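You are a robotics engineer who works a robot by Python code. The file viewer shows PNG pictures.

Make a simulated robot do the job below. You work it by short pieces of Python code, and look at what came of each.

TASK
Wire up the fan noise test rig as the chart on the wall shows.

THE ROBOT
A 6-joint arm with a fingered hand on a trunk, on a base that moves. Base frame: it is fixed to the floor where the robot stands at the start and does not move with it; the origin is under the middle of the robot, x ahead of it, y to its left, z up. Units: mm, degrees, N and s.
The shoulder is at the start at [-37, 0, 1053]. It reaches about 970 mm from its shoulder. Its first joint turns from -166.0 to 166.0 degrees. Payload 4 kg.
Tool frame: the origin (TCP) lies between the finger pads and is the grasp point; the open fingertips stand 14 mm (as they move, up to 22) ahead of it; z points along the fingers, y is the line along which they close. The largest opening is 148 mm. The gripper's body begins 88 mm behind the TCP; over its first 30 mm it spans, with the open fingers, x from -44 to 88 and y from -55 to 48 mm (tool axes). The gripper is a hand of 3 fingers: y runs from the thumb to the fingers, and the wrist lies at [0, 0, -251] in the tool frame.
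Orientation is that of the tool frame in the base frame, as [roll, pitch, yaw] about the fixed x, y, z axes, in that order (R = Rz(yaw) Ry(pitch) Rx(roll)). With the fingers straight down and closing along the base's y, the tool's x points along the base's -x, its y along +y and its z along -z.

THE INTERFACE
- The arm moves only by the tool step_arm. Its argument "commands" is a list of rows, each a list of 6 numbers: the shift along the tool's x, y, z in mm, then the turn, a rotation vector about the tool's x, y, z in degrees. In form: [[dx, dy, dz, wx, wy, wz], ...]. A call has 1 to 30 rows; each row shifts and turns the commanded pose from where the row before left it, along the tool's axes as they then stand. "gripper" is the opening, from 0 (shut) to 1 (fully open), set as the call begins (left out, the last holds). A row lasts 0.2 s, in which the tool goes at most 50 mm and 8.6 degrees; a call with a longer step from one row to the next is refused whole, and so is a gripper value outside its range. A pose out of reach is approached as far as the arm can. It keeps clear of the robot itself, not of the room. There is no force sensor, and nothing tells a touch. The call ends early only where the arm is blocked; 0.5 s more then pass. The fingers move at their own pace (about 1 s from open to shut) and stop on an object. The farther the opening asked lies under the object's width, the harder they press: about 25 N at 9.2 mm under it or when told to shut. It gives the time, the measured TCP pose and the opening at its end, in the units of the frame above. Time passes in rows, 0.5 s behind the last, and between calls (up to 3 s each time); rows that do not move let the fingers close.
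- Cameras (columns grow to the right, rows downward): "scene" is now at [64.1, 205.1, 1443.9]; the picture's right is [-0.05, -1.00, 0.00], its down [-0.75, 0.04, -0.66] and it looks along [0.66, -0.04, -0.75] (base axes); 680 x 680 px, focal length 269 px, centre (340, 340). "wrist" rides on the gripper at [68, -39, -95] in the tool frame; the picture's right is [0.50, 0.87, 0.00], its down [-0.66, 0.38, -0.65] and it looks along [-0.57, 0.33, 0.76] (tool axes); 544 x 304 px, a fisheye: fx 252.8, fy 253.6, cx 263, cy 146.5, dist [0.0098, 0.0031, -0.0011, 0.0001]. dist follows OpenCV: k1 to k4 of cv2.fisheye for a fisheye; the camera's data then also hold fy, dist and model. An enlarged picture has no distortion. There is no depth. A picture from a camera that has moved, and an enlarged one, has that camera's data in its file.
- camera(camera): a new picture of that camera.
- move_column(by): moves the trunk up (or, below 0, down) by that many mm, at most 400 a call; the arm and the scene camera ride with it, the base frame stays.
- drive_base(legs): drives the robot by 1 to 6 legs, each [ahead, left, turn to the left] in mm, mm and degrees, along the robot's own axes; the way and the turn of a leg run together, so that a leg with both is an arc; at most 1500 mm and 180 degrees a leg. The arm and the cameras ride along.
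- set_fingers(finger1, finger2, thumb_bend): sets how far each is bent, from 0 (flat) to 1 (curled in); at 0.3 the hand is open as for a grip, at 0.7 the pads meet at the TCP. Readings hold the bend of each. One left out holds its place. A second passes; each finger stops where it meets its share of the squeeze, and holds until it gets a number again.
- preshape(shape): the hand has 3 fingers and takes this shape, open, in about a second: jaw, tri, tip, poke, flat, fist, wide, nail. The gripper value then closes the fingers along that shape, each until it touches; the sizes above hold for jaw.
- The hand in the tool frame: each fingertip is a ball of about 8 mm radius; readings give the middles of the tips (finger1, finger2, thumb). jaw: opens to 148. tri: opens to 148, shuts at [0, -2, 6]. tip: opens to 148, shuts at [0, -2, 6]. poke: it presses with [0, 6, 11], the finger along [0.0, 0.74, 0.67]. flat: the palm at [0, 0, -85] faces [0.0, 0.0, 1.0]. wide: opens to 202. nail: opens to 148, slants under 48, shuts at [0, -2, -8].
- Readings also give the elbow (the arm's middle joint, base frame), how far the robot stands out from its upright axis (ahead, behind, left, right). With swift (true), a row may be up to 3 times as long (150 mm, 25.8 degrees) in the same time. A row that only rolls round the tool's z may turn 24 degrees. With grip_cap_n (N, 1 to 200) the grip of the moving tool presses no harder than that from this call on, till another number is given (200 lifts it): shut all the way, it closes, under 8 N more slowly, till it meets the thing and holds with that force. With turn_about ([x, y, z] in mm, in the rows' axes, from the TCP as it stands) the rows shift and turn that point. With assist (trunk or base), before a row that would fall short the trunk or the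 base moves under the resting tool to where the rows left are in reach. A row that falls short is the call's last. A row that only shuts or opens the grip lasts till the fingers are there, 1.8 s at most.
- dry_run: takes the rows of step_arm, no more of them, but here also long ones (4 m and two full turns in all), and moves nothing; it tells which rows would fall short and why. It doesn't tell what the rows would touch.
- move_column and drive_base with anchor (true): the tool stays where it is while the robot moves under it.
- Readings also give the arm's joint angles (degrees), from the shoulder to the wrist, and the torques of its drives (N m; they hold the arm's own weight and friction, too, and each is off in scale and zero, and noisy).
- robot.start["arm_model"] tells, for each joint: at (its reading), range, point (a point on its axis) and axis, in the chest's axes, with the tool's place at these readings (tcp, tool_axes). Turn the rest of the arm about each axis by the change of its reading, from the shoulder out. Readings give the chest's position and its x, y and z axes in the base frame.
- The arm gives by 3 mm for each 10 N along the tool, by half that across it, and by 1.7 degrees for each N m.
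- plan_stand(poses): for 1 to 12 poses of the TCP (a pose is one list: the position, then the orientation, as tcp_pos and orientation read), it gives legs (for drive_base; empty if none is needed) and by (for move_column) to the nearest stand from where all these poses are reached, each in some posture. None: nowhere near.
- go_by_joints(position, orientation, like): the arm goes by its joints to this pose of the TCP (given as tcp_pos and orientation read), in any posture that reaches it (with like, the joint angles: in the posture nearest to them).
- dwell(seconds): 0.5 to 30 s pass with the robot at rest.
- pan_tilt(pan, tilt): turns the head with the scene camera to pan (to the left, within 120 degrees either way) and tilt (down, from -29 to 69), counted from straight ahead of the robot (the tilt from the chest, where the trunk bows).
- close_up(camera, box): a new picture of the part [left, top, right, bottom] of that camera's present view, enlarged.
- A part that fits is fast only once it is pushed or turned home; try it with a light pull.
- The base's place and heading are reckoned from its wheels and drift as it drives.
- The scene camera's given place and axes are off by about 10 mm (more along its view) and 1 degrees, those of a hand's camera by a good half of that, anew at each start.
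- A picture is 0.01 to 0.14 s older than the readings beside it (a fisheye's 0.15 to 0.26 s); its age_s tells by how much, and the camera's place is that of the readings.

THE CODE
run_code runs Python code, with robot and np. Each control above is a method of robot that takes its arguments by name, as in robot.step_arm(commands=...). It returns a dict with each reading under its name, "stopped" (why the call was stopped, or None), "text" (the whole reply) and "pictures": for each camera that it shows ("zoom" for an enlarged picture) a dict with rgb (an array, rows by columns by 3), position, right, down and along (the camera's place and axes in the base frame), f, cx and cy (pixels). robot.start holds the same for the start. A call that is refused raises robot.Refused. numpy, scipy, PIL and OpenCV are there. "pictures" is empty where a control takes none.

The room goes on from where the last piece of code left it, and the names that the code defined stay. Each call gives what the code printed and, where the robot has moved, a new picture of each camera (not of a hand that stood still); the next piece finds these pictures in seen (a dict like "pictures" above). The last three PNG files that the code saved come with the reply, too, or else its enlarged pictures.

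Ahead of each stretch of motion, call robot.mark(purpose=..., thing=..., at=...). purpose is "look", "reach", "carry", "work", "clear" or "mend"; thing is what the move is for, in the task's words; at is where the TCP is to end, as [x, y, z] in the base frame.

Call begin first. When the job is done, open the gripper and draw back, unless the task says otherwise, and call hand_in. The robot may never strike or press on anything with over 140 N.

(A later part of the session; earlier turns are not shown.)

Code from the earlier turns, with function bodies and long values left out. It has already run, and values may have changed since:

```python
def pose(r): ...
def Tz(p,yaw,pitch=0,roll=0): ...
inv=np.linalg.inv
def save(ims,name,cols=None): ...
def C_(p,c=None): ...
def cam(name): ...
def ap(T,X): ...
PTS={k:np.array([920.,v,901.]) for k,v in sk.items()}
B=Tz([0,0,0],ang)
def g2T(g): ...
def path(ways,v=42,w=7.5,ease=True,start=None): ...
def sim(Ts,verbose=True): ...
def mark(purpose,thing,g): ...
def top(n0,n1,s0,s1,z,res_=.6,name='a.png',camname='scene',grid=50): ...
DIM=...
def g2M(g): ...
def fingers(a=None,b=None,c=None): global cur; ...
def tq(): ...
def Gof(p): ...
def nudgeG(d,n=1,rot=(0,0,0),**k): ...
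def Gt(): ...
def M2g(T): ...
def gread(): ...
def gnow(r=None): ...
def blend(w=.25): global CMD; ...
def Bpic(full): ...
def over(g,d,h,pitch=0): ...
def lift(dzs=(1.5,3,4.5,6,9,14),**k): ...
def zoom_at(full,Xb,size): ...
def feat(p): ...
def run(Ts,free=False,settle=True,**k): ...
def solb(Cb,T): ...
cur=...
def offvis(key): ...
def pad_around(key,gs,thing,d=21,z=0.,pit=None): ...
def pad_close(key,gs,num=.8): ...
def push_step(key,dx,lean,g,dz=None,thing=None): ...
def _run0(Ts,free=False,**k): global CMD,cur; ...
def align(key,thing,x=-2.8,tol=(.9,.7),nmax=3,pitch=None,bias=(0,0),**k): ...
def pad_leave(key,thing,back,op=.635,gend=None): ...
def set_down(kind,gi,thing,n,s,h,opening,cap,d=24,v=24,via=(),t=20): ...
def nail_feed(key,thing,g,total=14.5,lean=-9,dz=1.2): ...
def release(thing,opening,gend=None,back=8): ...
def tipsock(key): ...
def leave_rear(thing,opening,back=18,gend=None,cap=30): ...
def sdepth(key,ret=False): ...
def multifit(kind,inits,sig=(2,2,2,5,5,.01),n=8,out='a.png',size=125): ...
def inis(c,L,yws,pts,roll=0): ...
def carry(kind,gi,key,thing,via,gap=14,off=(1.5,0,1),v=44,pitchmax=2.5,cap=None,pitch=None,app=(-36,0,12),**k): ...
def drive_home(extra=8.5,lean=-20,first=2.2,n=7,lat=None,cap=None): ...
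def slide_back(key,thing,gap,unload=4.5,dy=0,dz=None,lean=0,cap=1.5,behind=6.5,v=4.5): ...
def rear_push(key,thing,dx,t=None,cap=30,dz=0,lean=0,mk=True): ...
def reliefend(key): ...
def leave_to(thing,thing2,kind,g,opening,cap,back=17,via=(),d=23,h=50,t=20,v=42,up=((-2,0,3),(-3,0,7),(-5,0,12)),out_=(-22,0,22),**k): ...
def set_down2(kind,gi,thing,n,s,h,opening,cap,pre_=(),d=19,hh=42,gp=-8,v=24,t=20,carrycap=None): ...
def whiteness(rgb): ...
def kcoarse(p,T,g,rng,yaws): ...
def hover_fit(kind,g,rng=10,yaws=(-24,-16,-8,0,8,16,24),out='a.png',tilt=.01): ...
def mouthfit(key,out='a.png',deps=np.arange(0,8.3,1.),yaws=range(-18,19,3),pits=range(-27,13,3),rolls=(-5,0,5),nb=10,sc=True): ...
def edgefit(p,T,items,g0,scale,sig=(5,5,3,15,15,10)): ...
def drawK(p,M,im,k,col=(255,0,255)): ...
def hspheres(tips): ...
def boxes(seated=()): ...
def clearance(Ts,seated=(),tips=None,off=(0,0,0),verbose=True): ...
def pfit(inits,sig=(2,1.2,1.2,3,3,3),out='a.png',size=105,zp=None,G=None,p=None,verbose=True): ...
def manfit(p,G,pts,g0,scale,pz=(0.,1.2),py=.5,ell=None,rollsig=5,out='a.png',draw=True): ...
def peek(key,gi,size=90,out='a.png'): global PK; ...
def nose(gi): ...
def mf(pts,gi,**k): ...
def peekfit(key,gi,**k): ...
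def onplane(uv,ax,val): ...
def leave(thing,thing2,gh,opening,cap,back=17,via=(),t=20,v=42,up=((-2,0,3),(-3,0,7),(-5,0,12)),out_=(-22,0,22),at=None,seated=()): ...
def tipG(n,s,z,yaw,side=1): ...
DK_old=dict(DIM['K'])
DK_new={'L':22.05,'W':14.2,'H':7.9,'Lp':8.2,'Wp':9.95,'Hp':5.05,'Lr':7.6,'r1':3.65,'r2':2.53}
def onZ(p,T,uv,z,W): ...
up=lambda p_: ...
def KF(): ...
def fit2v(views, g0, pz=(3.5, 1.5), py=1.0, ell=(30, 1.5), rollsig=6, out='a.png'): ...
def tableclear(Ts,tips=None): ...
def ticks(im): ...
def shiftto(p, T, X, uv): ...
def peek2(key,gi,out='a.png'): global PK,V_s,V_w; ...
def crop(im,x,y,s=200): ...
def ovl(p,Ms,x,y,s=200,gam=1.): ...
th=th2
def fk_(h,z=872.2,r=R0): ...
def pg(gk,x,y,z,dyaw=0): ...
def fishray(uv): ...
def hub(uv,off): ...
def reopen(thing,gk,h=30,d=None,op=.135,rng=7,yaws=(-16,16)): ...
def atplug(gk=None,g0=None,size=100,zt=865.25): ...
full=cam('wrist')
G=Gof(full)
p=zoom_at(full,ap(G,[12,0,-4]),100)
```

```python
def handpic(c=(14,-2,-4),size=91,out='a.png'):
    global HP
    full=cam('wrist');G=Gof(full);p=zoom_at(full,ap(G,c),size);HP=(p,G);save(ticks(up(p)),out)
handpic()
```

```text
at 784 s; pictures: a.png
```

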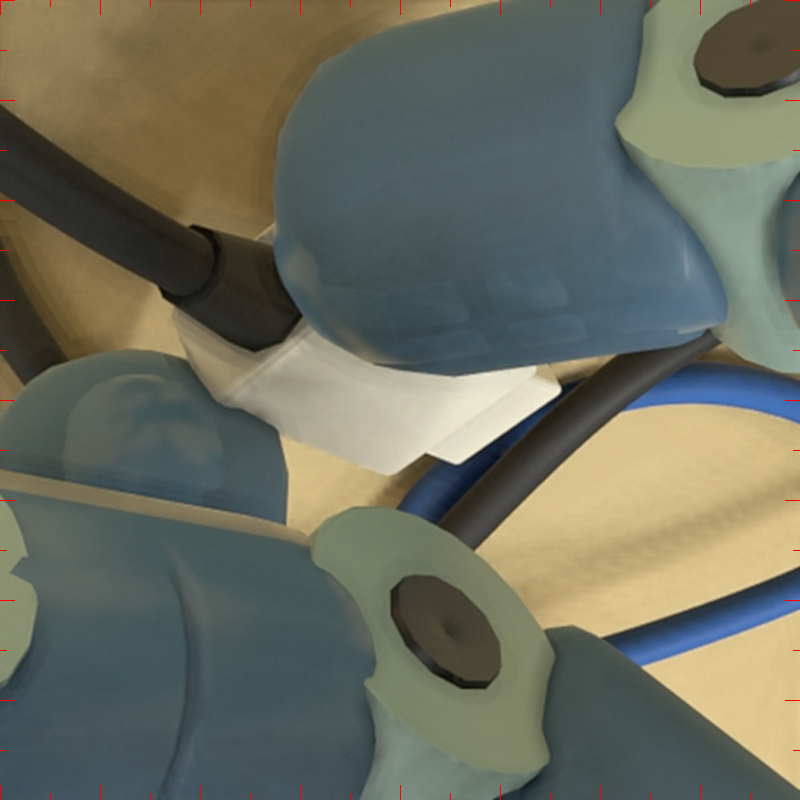

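```python
pts=[('FR',(391,476)),('PR',(459,465)),('PL',(562,390)),('RR',(222,404)),('right',(290,438)),('front',(470,420)),('front',(530,374)),('RB',(172,314)),('rel',(190,262)),('rear',(290,335))]
gi=fit2v([(HP[0],HP[1],pts,.05,2.5)],np.array([26,-5,-6,-12,0,0.]),pz=(3.5,1.5),py=1.,ell=(23.5,2),rollsig=8)
```

```text
g [ 26.6  -5.5  -9.7 -14.    0.2  -0.6] sd [0.8 0.5 0.5 0.4 0.4 0.7] nose sd [0.78 0.52 0.46] shift [ 0. -0.] res 4.3 [[-28.3, 12.1, 7.7], [-21.9, -14.8, 5.5]]
at 784 s; pictures: a.png
```

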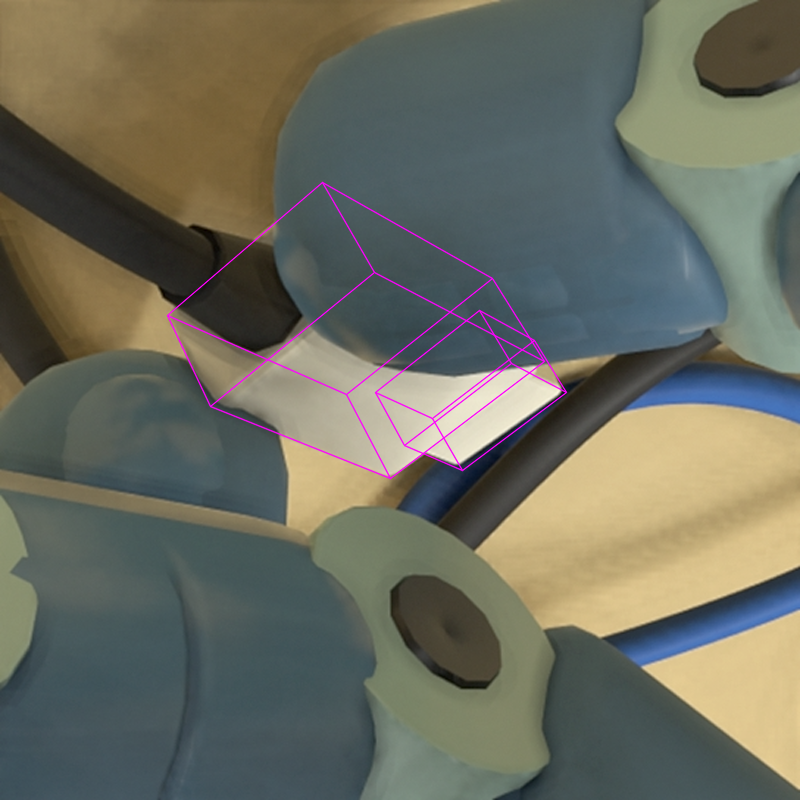

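```python
key='cT';gt=np.array([772,-330,925,-8,0,0])
Ts=path([[655,-90,935,-24,0,0],[700,-225,965,-26,0,0],gt],v=30,w=8);print(sim(Ts)[0]);mark('carry',th,gt);run(Ts,free=True);tq()
handpic();o=top(440,900,-420,260,865,res_=.6,name='b.png')
```

```text
sim ok True n 13 end [ 14.   7. 107.   8.  35. -12.   0.] min [-31.  -8. 107. -37.  35. -12.   0.] max [ 14.   7. 126.   8.  44.  75.   0.] min|J6| 35.0 maxstep [ 5.  4.  3.  6.  5. 13.]
True
t 786.8 G [ 772.3 -329.9  925.2   -7.9   -0.    -0.1] read-cmd [ 0.8  0.2  0.6  0.2 -0.1 -0.2] q [ 14   7 107   8  35 -12] tips [[13.2, 7.3, -7.4], [-13.7, 4.8, -6.2], [-0.3, 27.6, -41.5]] [0.71, 0.71, 1.0]
tq [  0.32 -15.1   -6.83  -0.01  -0.42   0.09]
px->n=900-0.6*y, s=260-0.6*x
at 787 s; pictures: scene, wrist, a.png, b.png
```

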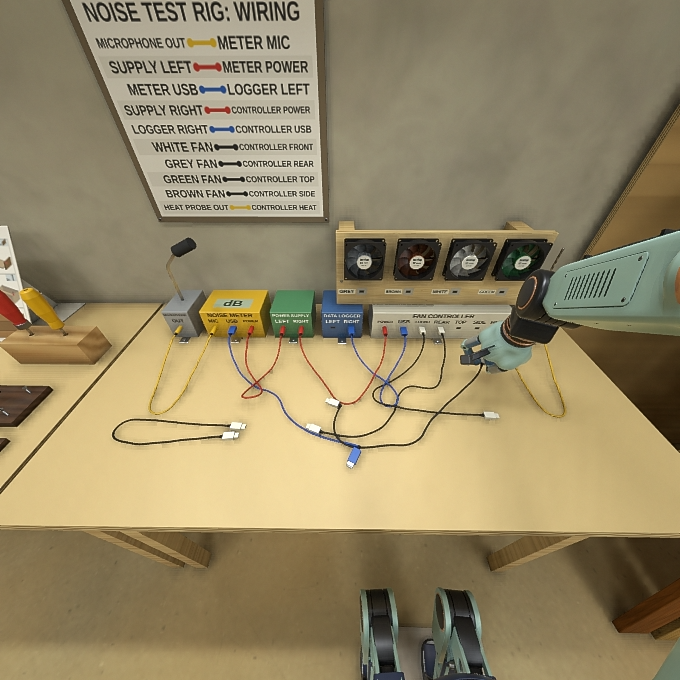

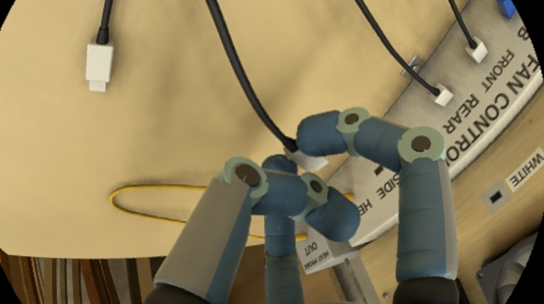

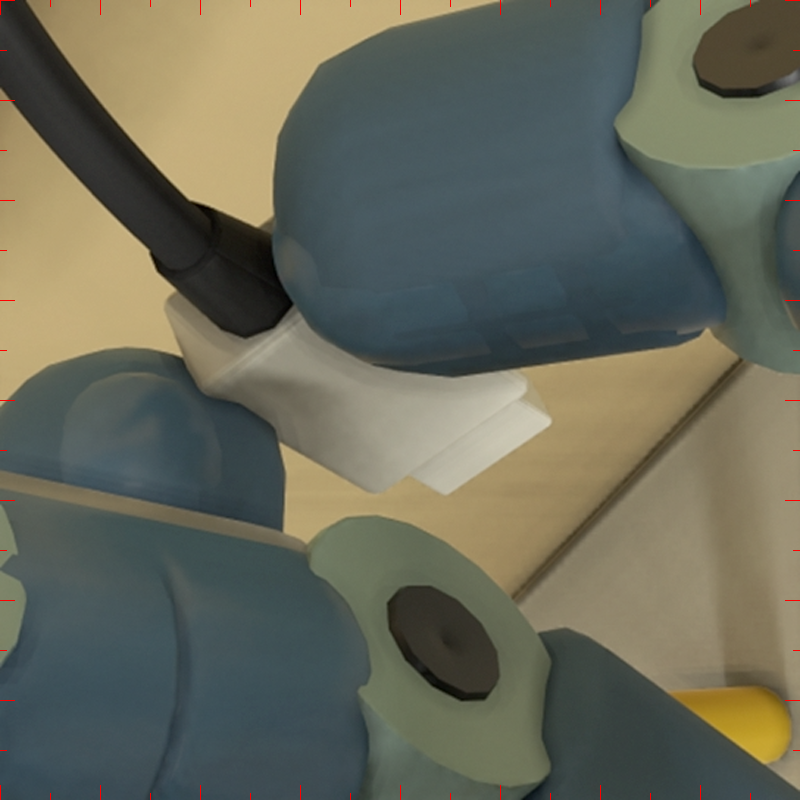

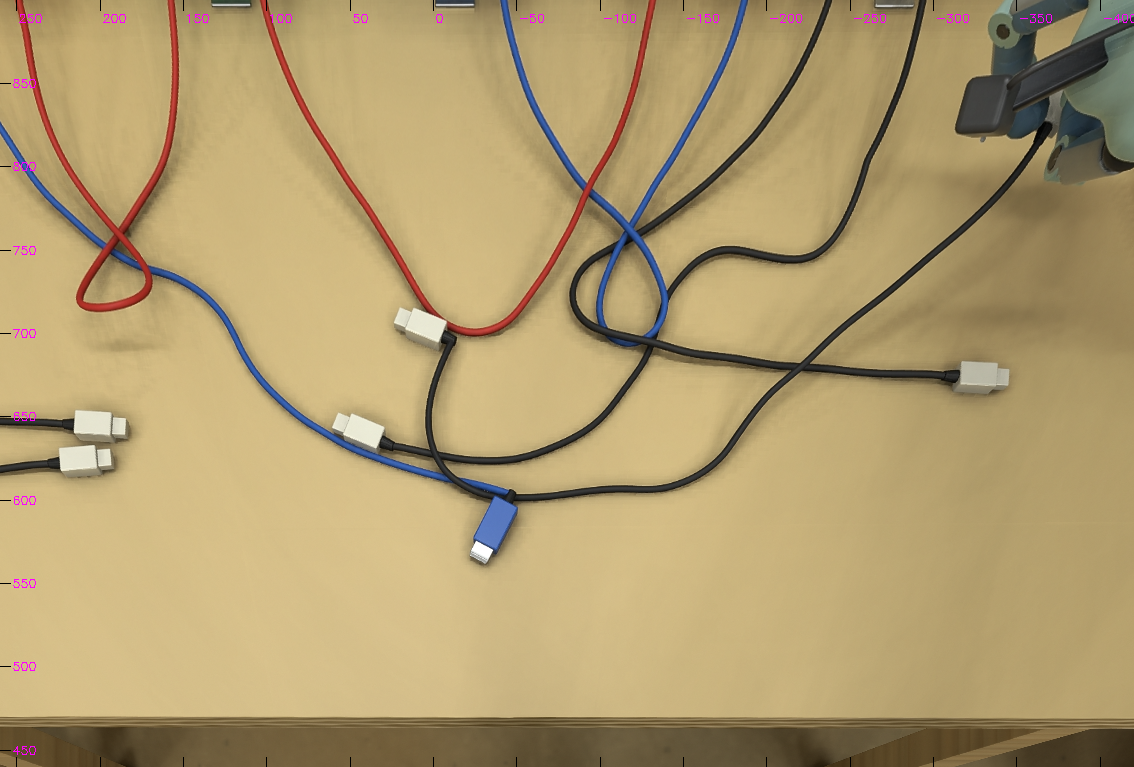

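```python
DIM['K']=dict(DK_old)
pts=[('FR',(376,494)),('PR',(446,496)),('PL',(553,421)),('RR',(207,393)),('right',(290,448)),('front',(460,432)),('FL',(528,382)),('RB',(164,301)),('rel',(176,238)),('rear',(280,326))]
gi=fit2v([(HP[0],HP[1],pts,.05,2.5)],gi,pz=(3.5,1.5),py=1.,ell=(23.5,2),rollsig=8)
for yw in(0,-6,-12):
  for pt in(0,-6,-12):
    P=Tz(PTS[key]+[2,0,0],yw,pt)@Tz([-8.1,0,0],0);g=M2g(P@inv(g2M(gi)));print(yw,pt,g.round(1),end=' ');clearance([g2T(g)],['cF','cR'])
```

```text
g [ 24.8  -5.9  -8.  -16.9  -4.5  -1. ] sd [0.7 0.5 0.4 0.3 0.4 0.8] nose sd [0.7  0.46 0.4 ] shift [ 0. -0.] res 4.5 [[-26.7, 11.5, 8.3], [-20.9, -14.7, 5.5]]
0 0 [ 889.2 -328.6  911.9   17.1    4.     2.2] {'ctrl': (-5.4, 0, 19), 'cR': (9.2, 0, 4), 'cRr': (10.8, 0, 4)}
0 -6 [ 888.3 -328.6  908.4   17.    -1.7    0.5] {'ctrl': (-0.9, 0, 19), 'cR': (7.7, 0, 4), 'cRr': (8.6, 0, 4)}
0 -12 [ 887.8 -328.6  904.8   17.2   -7.4   -1.3] {'ctrl': (3.4, 0, 19), 'cR': (6.7, 0, 4), 'cRr': (6.9, 0, 4)}
-6 0 [ 889.2 -325.2  911.9   11.1    4.     2.2] {'ctrl': (-0.4, 0, 19), 'cR': (6.4, 0, 4), 'cRr': (8.7, 0, 4)}
-6 -6 [ 888.3 -325.1  908.4   11.    -1.7    0.5] {'ctrl': (4.0, 0, 19), 'cR': (4.1, 0, 4), 'cRr': (6.0, 0, 4)}
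-6 -12 [ 887.8 -325.   904.8   11.2   -7.4   -1.3] {'ctrl': (7.7, 0, 15), 'cR': (2.4, 0, 4), 'cRr': (3.6, 0, 4)}
-12 0 [ 889.5 -321.8  911.9    5.1    4.     2.2] {'ctrl': (4.4, 0, 19), 'cR': (4.7, 0, 4), 'cRr': (7.2, 0, 4)}
-12 -6 [ 888.7 -321.6  908.4    5.    -1.7    0.5] {'ctrl': (8.8, 0, 19), 'cR': (1.6, 0, 4), 'cRr': (4.1, 0, 4)}
-12 -12 [ 888.2 -321.5  904.8    5.2   -7.4   -1.3] {'ctrl': (10.9, 0, 14), 'cR': (-1.2, 0, 4), 'cRr': (1.2, 0, 4)}
at 787 s; pictures: a.png
```

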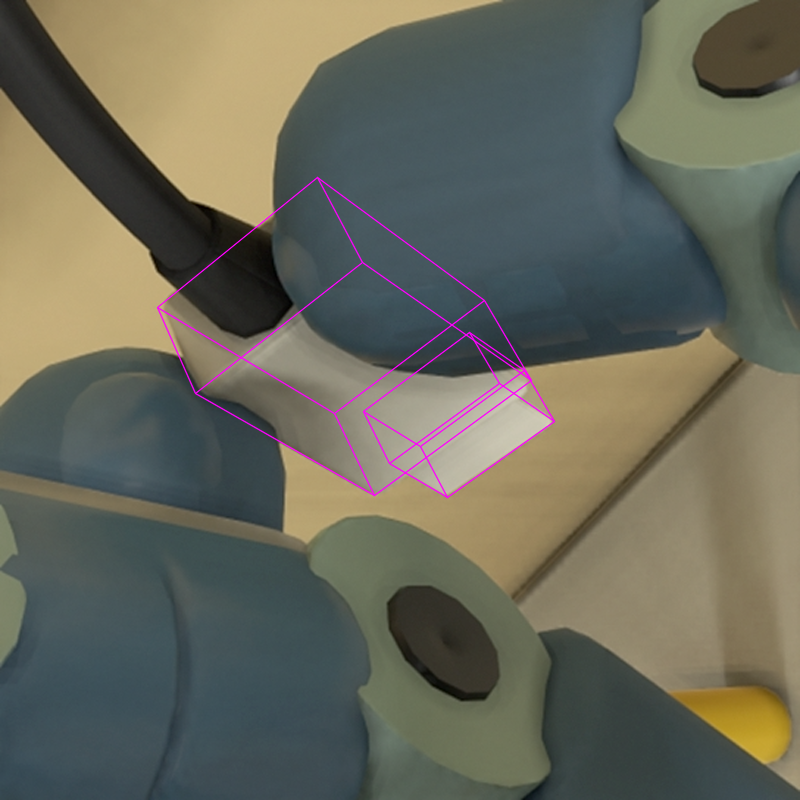

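```python
def pre2(gi,key,nosepos,yw=0,pt=0,rl=0,off=(0.5,0,0)):
    P=Tz(PTS[key]+np.array(nosepos,float)-np.array(off),yw,pt,rl)@Tz([-DIM['K']['Lp'],0,0],0);return M2g(P@inv(g2M(gi)))
gt=pre2(gi,key,[-6,0,0],-5,-5);Ts=path([gt+[-34,-1,6,-4,0,0],gt],v=30,w=8);print(gt,sim(Ts)[0]);clearance(Ts,['cF','cR']);mark('carry',th,gt);run(Ts,free=True);tq();peek2(key,gi)
```

```text
sim ok True n 5 end [ 14.  24.  83.  18.  45. -36.   0.] min [ 14.   7.  83.   8.  35. -36.   0.] max [ 15.  24. 107.  18.  45. -12.   0.] min|J6| 35.0 maxstep [0. 4. 7. 4. 3. 9.]
[ 879.9  -325.7   908.96   12.01   -0.74    0.77] True
{'cR': (10.1, 5, 4), 'cRr': (8.4, 5, 4), 'ctrl': (11.0, 5, 19)}
t 789.3 G [ 880.1 -325.9  909.1   12.    -0.8    0.7] read-cmd [ 0.5 -0.5  0.3 -0.  -0.1 -0.1] q [ 14  23  83  18  45 -37] tips [[12.1, 7.4, -6.5], [-13.1, 6.6, -6.4], [-0.3, 27.6, -41.5]] [0.72, 0.71, 1.0]
tq [  0.82 -20.25  -7.09   0.23  -0.32   0.07]
nose [-5.57 -1.78  0.52] ypr [-5.1 -5.3 -0.3] G [-39.2  -0.5   7.4] tips [[-39.2, 11.9, 4.7], [-34.7, -12.9, 4.2]]
at 789 s; pictures: scene, wrist, a.png, b.png
```

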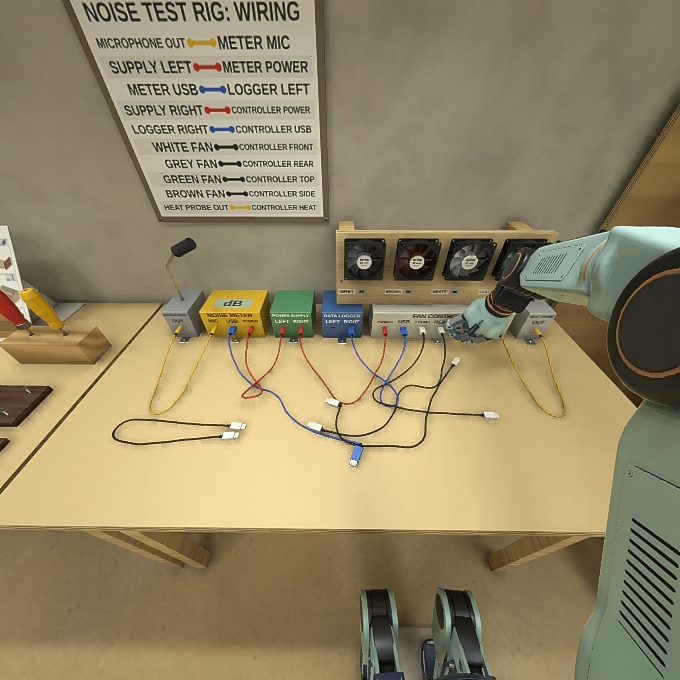

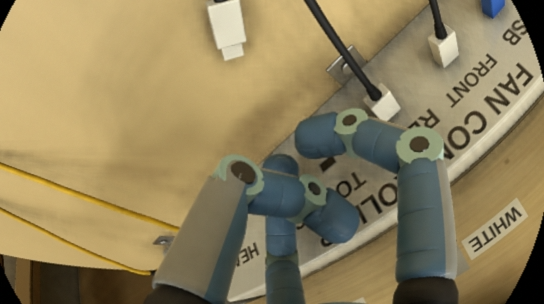

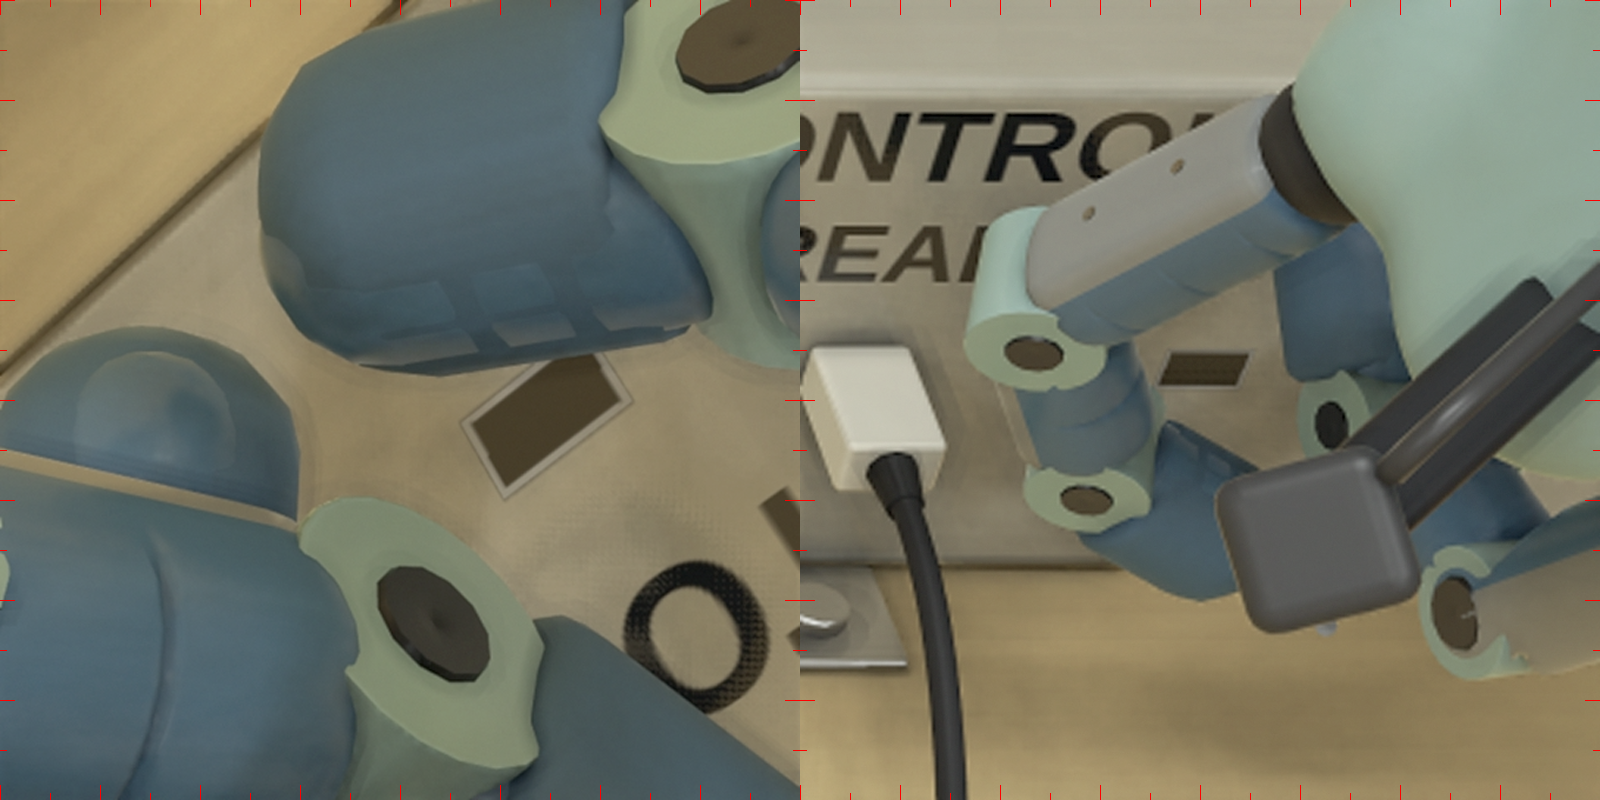

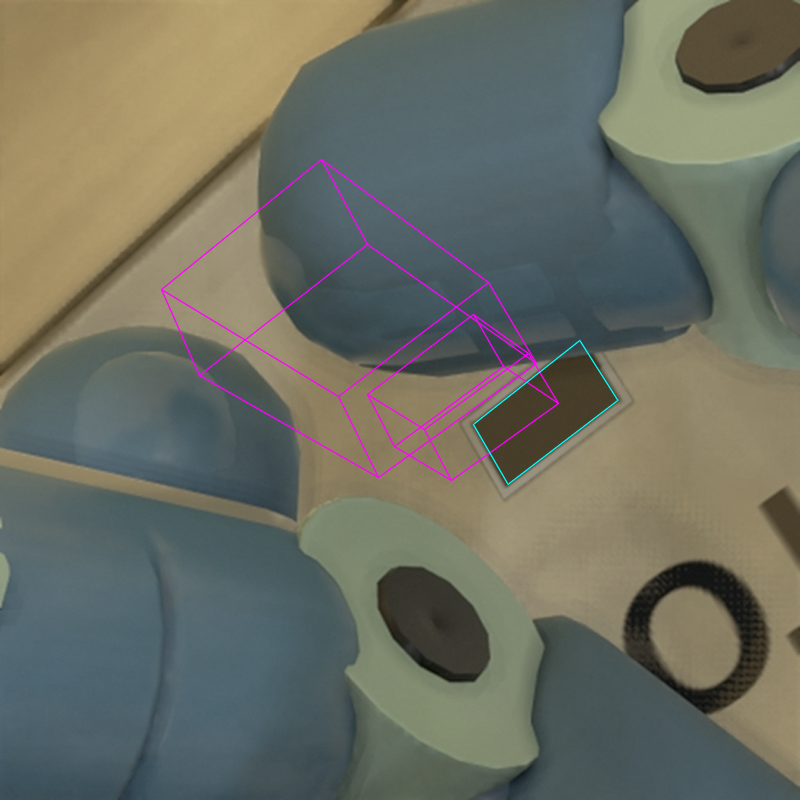

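```python
DIM['K']=dict(DK_new);o=top(700,900,-400,-180,865,res_=.25,name='b.png',grid=25)
gk=hover_fit('K',np.array([812,-302,865.25,-28,0,0]),rng=12,yaws=(-16,16))
```

```text
px->n=900-0.25*y, s=-180-0.25*x
Traceback (most recent call last):
  File "code479", line 2, in <module>
    gk=hover_fit('K',np.array([812,-302,865.25,-28,0,0]),rng=12,yaws=(-16,16))
  File "code372", line 18, in hover_fit
    GEO[0]=False;full=cam('wrist');T=Bpic(full);p=zoom_at(full,ap(T@g2M(g),[-10,0,0]),110+2.5*rng);C=kcoarse(p,T,g,rng,np.arange(min(yaws),max(yaws)+.1,4))
                                                                                                     ~~~~~~~^^^^^^^^^^^^^^^^^^^^^^^^^^^^^^^^^^^^^^^^^^^^^^^
  File "code372", line 4, in kcoarse
    W,Dk=whiteness(p['rgb']);f=p['rgb'].astype('f4');tan=np.clip(((f[...,0]-f[...,2])/(f[...,0]+8)-.24)/.08,0,1);D=DIM['K'];c=C_(p);H_,W_=W.shape
                   ~^^^^^^^
TypeError: 'NoneType' object is not subscriptable
at 789 s; pictures: b.png
```

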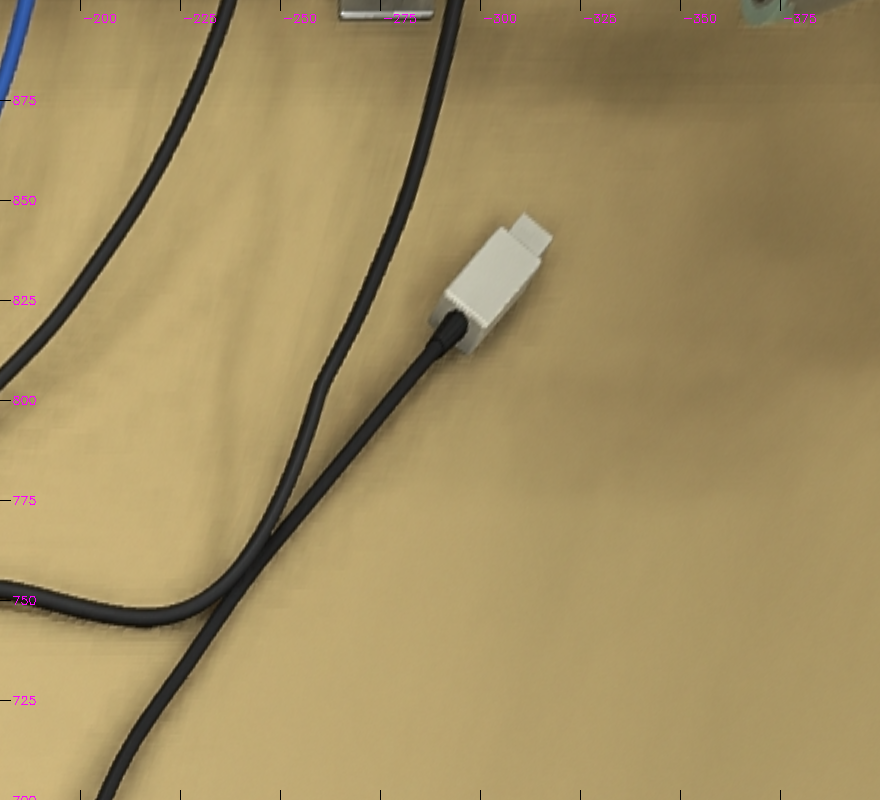

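```python
gk=np.array([834.5,-308.5,865.25,-41,0,0]);gh=over(gk,21,36);gh[3]=-43;g0=gnow()
Ts=path([g0+[-32,-4,3,-18,0,0],gh],v=26,w=8);print(sim(Ts)[0]);clearance(Ts,['cF','cR']);mark('mend',th,over(gk,17,6))
run(Ts,gripper=.14,grip_cap_n=30,free=True,settle=False);fingers(None,1.0,None);blend(.3);gk=hover_fit('K',gk,rng=6,yaws=(-8,8))
```

```text
sim ok True n 8 end [  2.  16.  96. -19.  42.  53.   0.] min [  2.  15.  83. -19.  37. -36.   0.] max [14. 24. 97. 18. 45. 53.  0.] min|J6| 37.0 maxstep [ 3.  3.  4.  7.  3. 14.]
True
{'ctrl': (9.4, 0, 19), 'cR': (9.3, 0, 4), 'cRr': (8.3, 0, 4)}
t 791.3 G [ 818.9 -294.5  901.2  -43.1   -0.1    0. ] read-cmd [ 0.7  0.6 -0.1 -0.2 -0.1  0.1] q [  2  16  96 -19  42  54] tips [[16.3, 9.7, -8.3], [-15.8, 8.6, -7.6], [-0.9, -17.5, -8.0]] [0.7, 0.7, 0.58]
t 792.6 G [ 818.9 -294.5  901.2  -43.1   -0.1    0. ] read-cmd [ 0.9  0.5  0.2 -0.2 -0.   0.2] q [  2  16  96 -19  42  53] tips [[16.3, 9.7, -8.3], [-15.8, 8.6, -7.6], [-0.2, 26.7, -38.6]] [0.7, 0.7, 1.0]
tips in G [[4.1, 16.3, -0.3], [3.3, -15.8, -1.4], [9.7, -0.2, 34.0]]
K [ 834.6 -304.3  865.9  -40.8    0.     0. ] score 5.8 table by vision 862.0
at 793 s; pictures: scene, wrist, a.png
```

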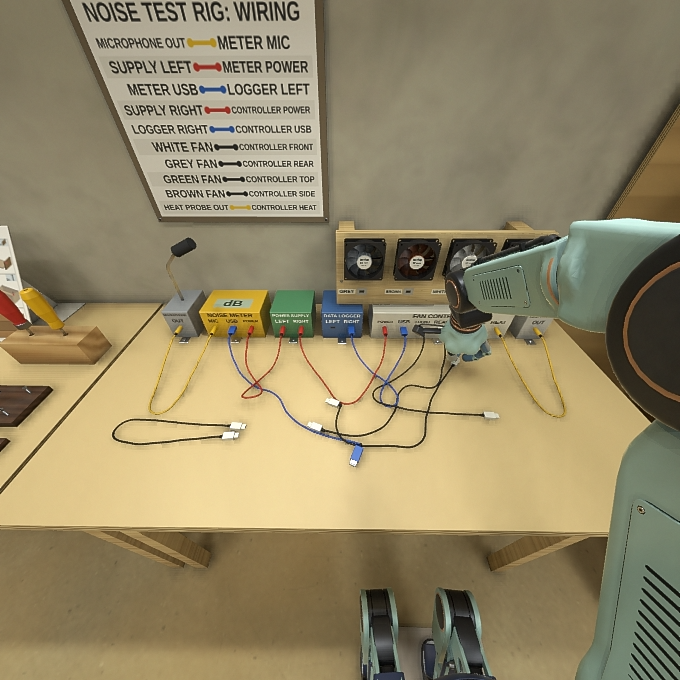

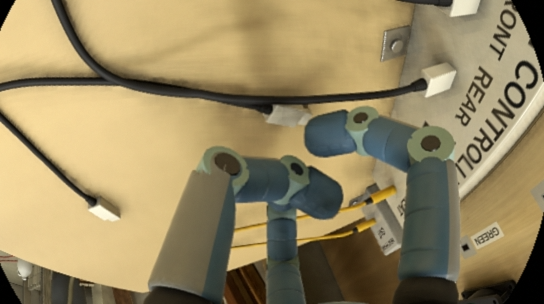

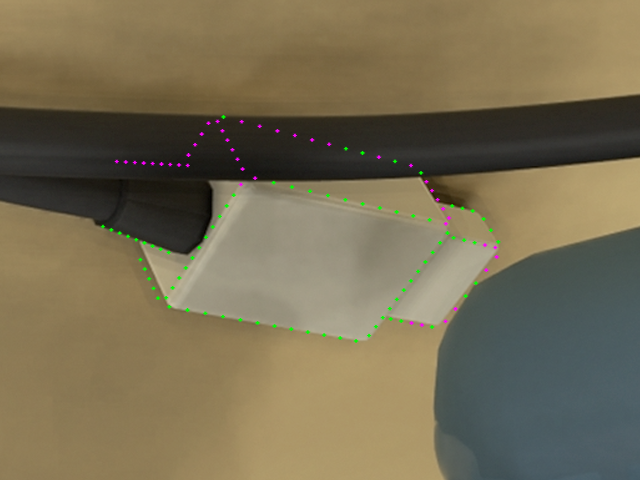

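```python
def fishproj(full,X):
    c=C_(full);d=np.atleast_2d(X)-c['position'];x,y,z=d@c['right'],d@c['down'],d@c['along'];r=np.hypot(x,y);t=np.arctan2(r,z);td=t*(1+.0098*t**2+.0031*t**4-.0011*t**6+.0001*t**8)
    return np.c_[263+252.8*td*x/r,146.5+253.6*td*y/r]
full=cam('wrist');fs=cam('scene');cs=ap(inv(B),C_(fs)['position']);T=Bpic(full)
for a in((900,-293),(875,-288),(850,-281),(825,-272),(803,-260),(775,-250)):
    P0=np.array([a[0],a[1]+2.5,865.]);zs=np.arange(863,905,.5);P=P0+(cs-P0)*((zs-865)/(cs[2]-865))[:,None];uv=fishproj(full,ap(T,P));v=full['rgb'][np.clip(uv[:,1].astype(int),0,303),np.clip(uv[:,0].astype(int),0,543)].sum(1)
    m=v<170;print(a,P[m].round(0).tolist()[::3])
```

```text
(900, -293) [[868.0, -274.0, 894.0], [867.0, -274.0, 896.0], [865.0, -273.0, 897.0], [864.0, -272.0, 898.0], [862.0, -271.0, 900.0]]
(875, -288) [[850.0, -272.0, 890.0], [848.0, -271.0, 891.0], [846.0, -271.0, 892.0], [845.0, -270.0, 894.0], [843.0, -269.0, 896.0]]
(850, -281) [[829.0, -267.0, 886.0], [828.0, -267.0, 888.0], [826.0, -266.0, 889.0], [825.0, -265.0, 890.0], [823.0, -264.0, 892.0]]
(825, -272) [[809.0, -261.0, 882.0], [808.0, -260.0, 884.0], [806.0, -259.0, 885.0], [805.0, -258.0, 886.0], [803.0, -258.0, 888.0], [802.0, -257.0, 890.0]]
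(803, -260) [[790.0, -251.0, 879.0], [789.0, -250.0, 880.0], [786.0, -248.0, 884.0]]
(775, -250) [[773.0, -246.0, 868.0], [772.0, -246.0, 869.0], [770.0, -245.0, 870.0], [769.0, -244.0, 872.0], [767.0, -243.0, 874.0]]
at 793 s; pictures: none, as the robot has not moved
```

```python
tq();gk=np.array([834.4,-305.3,865.25,-41,0,0]);gd=pg(gk,-29.3,-.2,870.0)
Ts=path([gd+[0,0,10,0,0,0],gd],v=10,w=7);print(sim(Ts)[0]);mark('reach',th,gd);run(Ts,grip_cap_n=10);tq()
gi=atplug(g0=[29.3,0,0,0,0,0],zt=gread()[2]-4.9)
```

```text
tq [  0.1  -17.5   -7.09  -0.19  -0.22   0.06]
sim ok True n 5 end [  1.  17. 100. -21.  37.  54.   0.] min [  1.  16.  96. -21.  37.  53.   0.] max [  2.  17. 100. -19.  42.  54.   0.] min|J6| 37.0 maxstep [0. 1. 1. 1. 1. 1.]
True
t 794.5 G [ 812.2 -286.2  870.   -41.     0.     0. ] read-cmd [-0.2 -0.4  1.2 -0.   0.1  0. ] q [  2  17 100 -20  37  54] tips [[16.4, 9.4, -7.4], [-15.8, 8.6, -7.6], [-0.3, 27.1, -43.7]] [0.7, 0.7, 1.0]
tq [  0.1  -17.5   -6.47  -0.12  -0.2    0.05]
expect [29.3  0.  -4.9  0.   0.   0. ] read [ 811.9 -286.6  871.2  -41.     0.1    0. ]
3.97 [29.3  0.9 -4.7  0.1  0.   0. ] [[-25.2, 15.5, 3.5], [-26.1, -16.7, 3.4]]
3.92 [29.9  1.  -4.6 -0.4  0.   0. ] [[-25.9, 15.2, 3.3], [-26.6, -17.0, 3.2]]
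3.91 [29.9  1.1 -4.6 -0.3  0.   0. ] [[-25.9, 15.2, 3.3], [-26.6, -17.0, 3.2]]
3.91 [29.9  1.1 -4.5 -0.3  0.   0. ] [[-25.8, 15.2, 3.2], [-26.5, -17.0, 3.2]]
at bench height [29.5  0.8 -4.9  0.1  0.   0. ] [[-25.4, 15.6, 3.6], [-26.3, -16.6, 3.5]] joint in G [-0.1  0.7 -4.9]
at 794 s; pictures: scene, wrist, a.png
```

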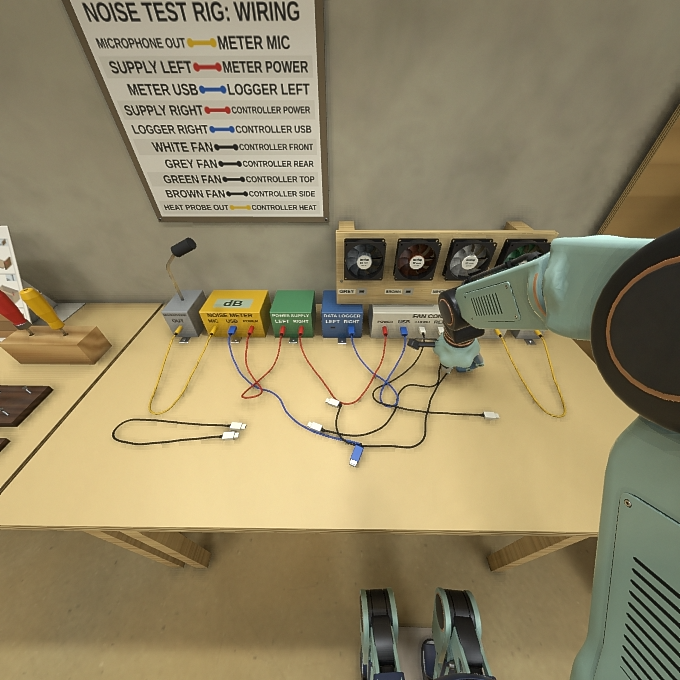

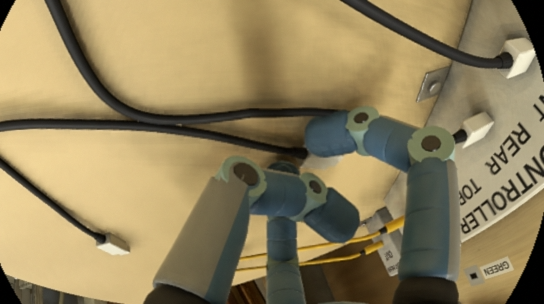

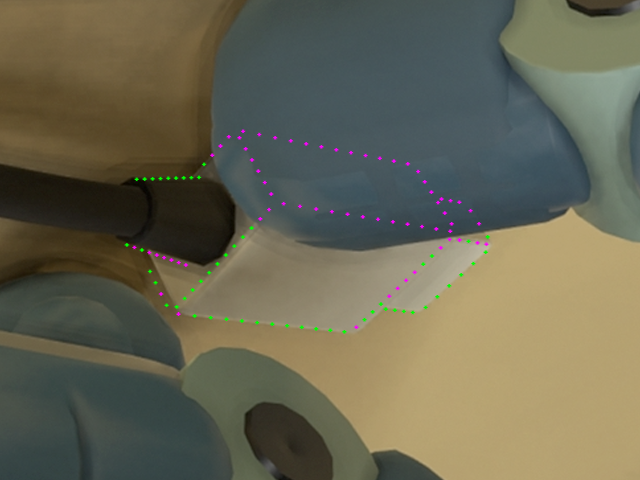

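```python
nudgeG([.7,.2,-.8],settle=False);fingers(.955,None,.955);tq();handpic()
```

```text
t 795.2 G [ 812.8 -286.5  869.2  -41.     0.     0. ] read-cmd [-1.7  0.1  1.9 -0.   0.1 -0.1] q [  2  18 100 -20  37  54] tips [[16.4, 9.4, -7.4], [-15.8, 8.6, -7.6], [0.1, 26.6, -42.4]] [0.7, 0.7, 1.0]
t 796.5 G [ 812.8 -286.5  869.2  -41.     0.     0. ] read-cmd [-1.5  0.1  1.5 -0.   0.1  0. ] q [  2  18 100 -20  37  54] tips [[11.2, 4.6, -10.8], [-8.5, 3.6, -10.8], [0.1, 26.6, -42.4]] [0.74, 0.74, 1.0]
tips in G [[-1.6, 11.2, 0.3], [-2.5, -8.5, -0.1], [8.3, 0.1, 37.5]]
tq [  0.2  -17.41  -6.13  -0.15  -0.16   0.06]
at 796 s; pictures: scene, wrist, a.png
```

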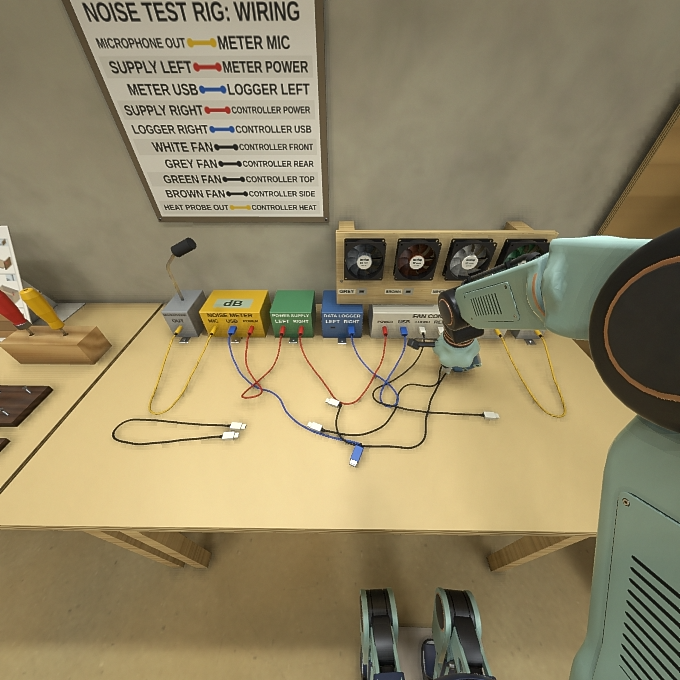

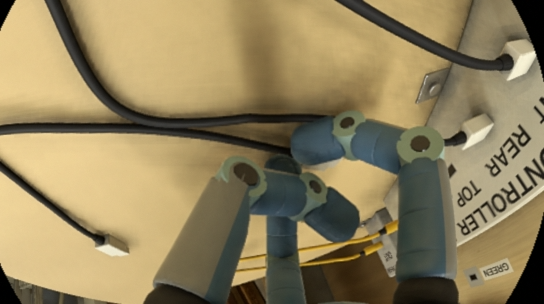

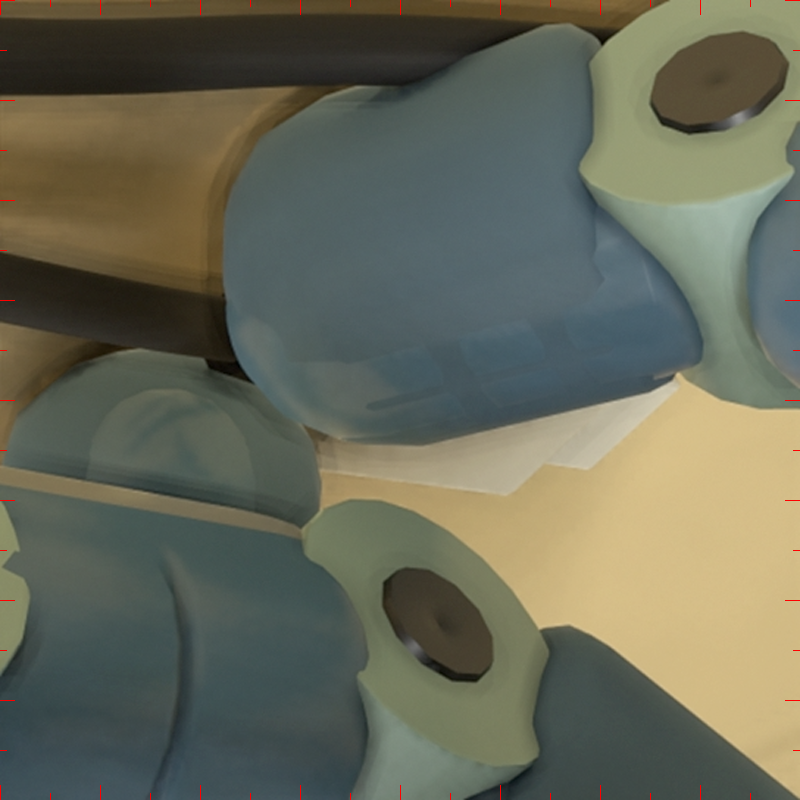

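```python
mark('carry',th,gnow()+[0,0,14,0,0,0]);lift((1.5,3.5,5),settle=False);lift((1,3,6,10),grip_cap_n=20);handpic()
```

```text
t 797.6 G [ 812.8 -286.5  874.2  -41.     0.     0. ] read-cmd [-2.  -0.8  0.  -0.   0.1 -0.1] q [  2  17 100 -20  38  54] tips [[10.4, 5.7, -11.8], [-7.9, 1.7, -13.7], [-0.1, 26.8, -44.7]] [0.74, 0.76, 1.0]
tq [  0.24 -17.28  -7.06  -0.18  -0.26   0.11]
[[-0.9, 10.4, 1.6], [-5.3, -7.9, 2.0], [7.7, -0.1, 39.7]]
t 798.9 G [ 812.8 -286.5  884.2  -41.     0.     0. ] read-cmd [-0.1  0.2  0.1 -0.   0.1 -0.1] q [  2  16  99 -20  39  53] tips [[9.8, 3.7, -12.4], [-7.3, 0.9, -14.3], [-0.3, 28.6, -38.4]] [0.74, 0.77, 1.0]
tq [  0.07 -17.27  -7.06  -0.19  -0.22   0.07]
[[-3.0, 9.8, 1.5], [-6.3, -7.3, 2.3], [11.5, -0.3, 34.4]]
at 799 s; pictures: scene, wrist, a.png
```

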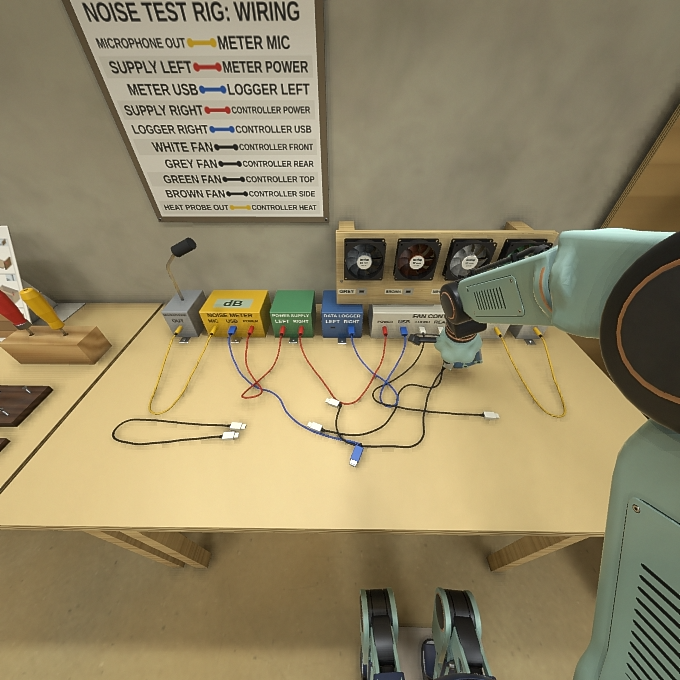

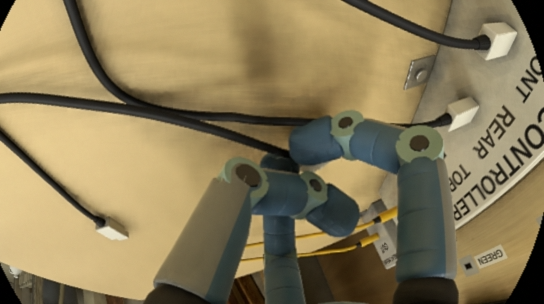

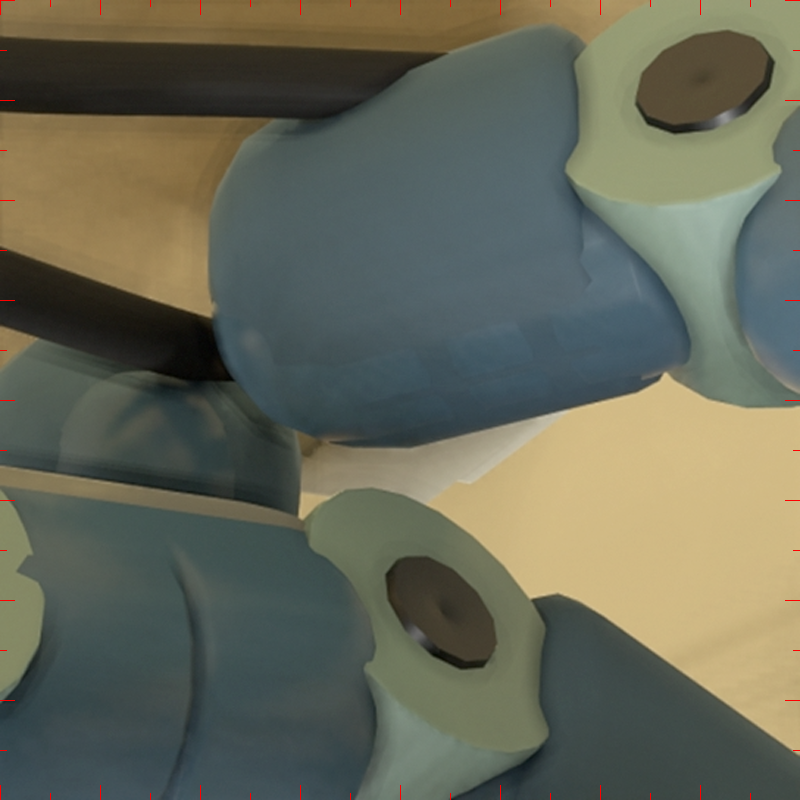

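```python
DIM['K']=dict(DK_old)
pts=[('PR',(471,484)),('pfront',(550,421)),('right',(303,491)),('right',(335,495)),('front',(432,499)),('front',(455,483))]
gi=fit2v([(HP[0],HP[1],pts,.05,2.)],np.array([22,-6,-12,-14,20,0.]),pz=(2,3),py=1.5,ell=(31,2),rollsig=10)
fs=cam('scene');Gs=pose(cur)@Gt();q=zoom_at(fs,ap(Gs,[10,0,-8]),20);save(drawK(q,Gs@g2M(gi),up(q),800/680),'b.png')
```

```text
g [ 26.8  -5.2  -6.8 -17.3  12.8  -4.2] sd [1.5 1.  0.9 0.9 0.9 1.1] nose sd [1.46 0.99 0.88] shift [ 0. -0.] res 2.2 [[-33.9, 5.4, 1.2], [-32.2, -12.0, 1.2]]
at 799 s; pictures: a.png, b.png
```

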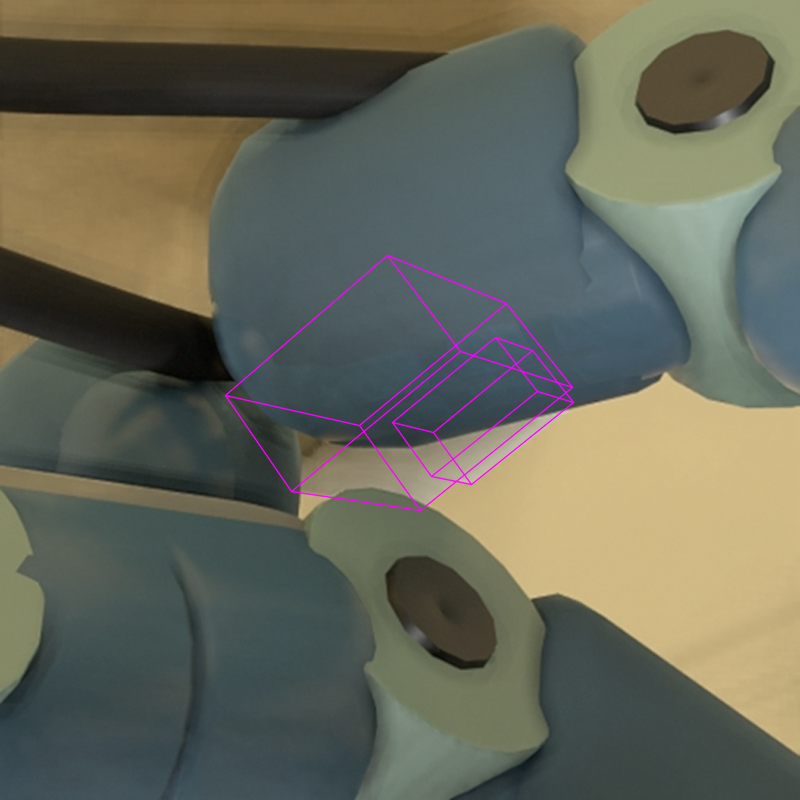

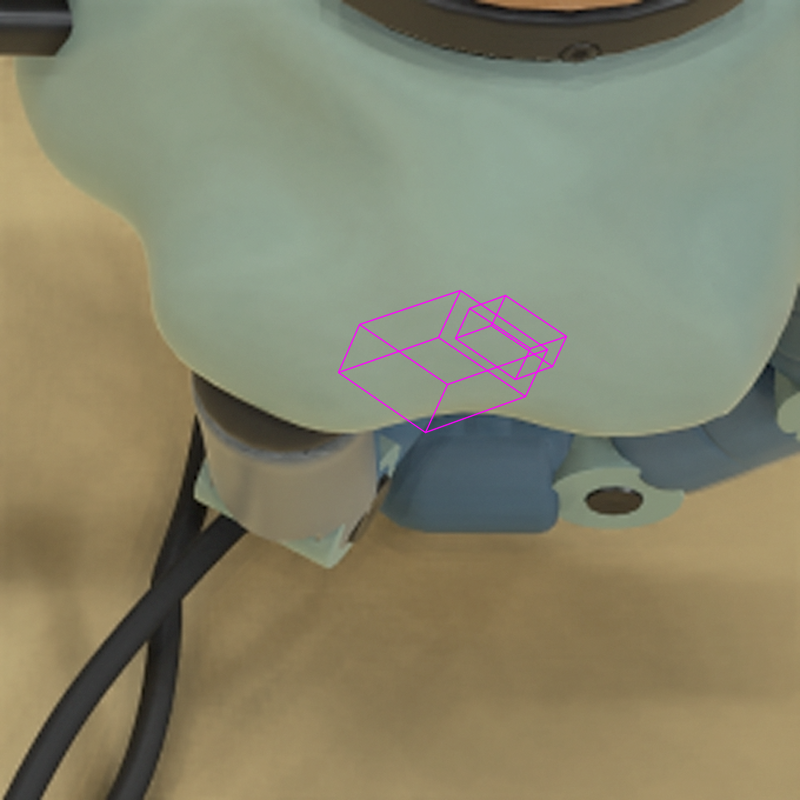

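```python
gt=pre2(gi,key,[-8,0,0],0,0);g0=gnow();Ts=path([g0+[6,-14,16,14,-2,0],gt+[-22,-2,4,-10,2,0],gt],v=22,w=7.5);print(gt,sim(Ts)[0]);clearance(Ts,['cF','cR']);mark('carry',th,gt);run(Ts,free=True);tq();peek2(key,gi)
```

```text
sim ok True n 9 end [ 18.  20.  95.  43.  33. -67.   0.] min [  1.  13.  95. -20.  25. -67.   0.] max [ 18.  20. 102.  43.  39.  53.   0.] min|J6| 25.0 maxstep [ 3.  3.  3. 13.  4. 20.]
[ 875.45 -329.95  902.32   16.81  -13.41    0.24] True
{'cR': (24.4, 9, 4), 'cRr': (21.4, 9, 4)}
t 801.2 G [ 875.5 -330.3  902.7   16.8  -13.4    0.3] read-cmd [ 0.  -1.2  1.1 -0.   0.1  0.1] q [ 18  20  95  44  33 -67] tips [[10.3, 2.1, -12.8], [-6.2, -2.1, -16.3], [0.1, 26.4, -40.5]] [0.75, 0.78, 1.0]
tq [  0.89 -19.06  -6.9    0.42  -0.31   0.02]
nose [-8.37 -0.8   0.62] ypr [-0.1  0.  -0.1] G [-44.4  -3.8   1.1] tips [[-52.0, 4.7, 1.3], [-52.4, -12.7, 1.9]]
at 801 s; pictures: scene, wrist, a.png, b.png
```

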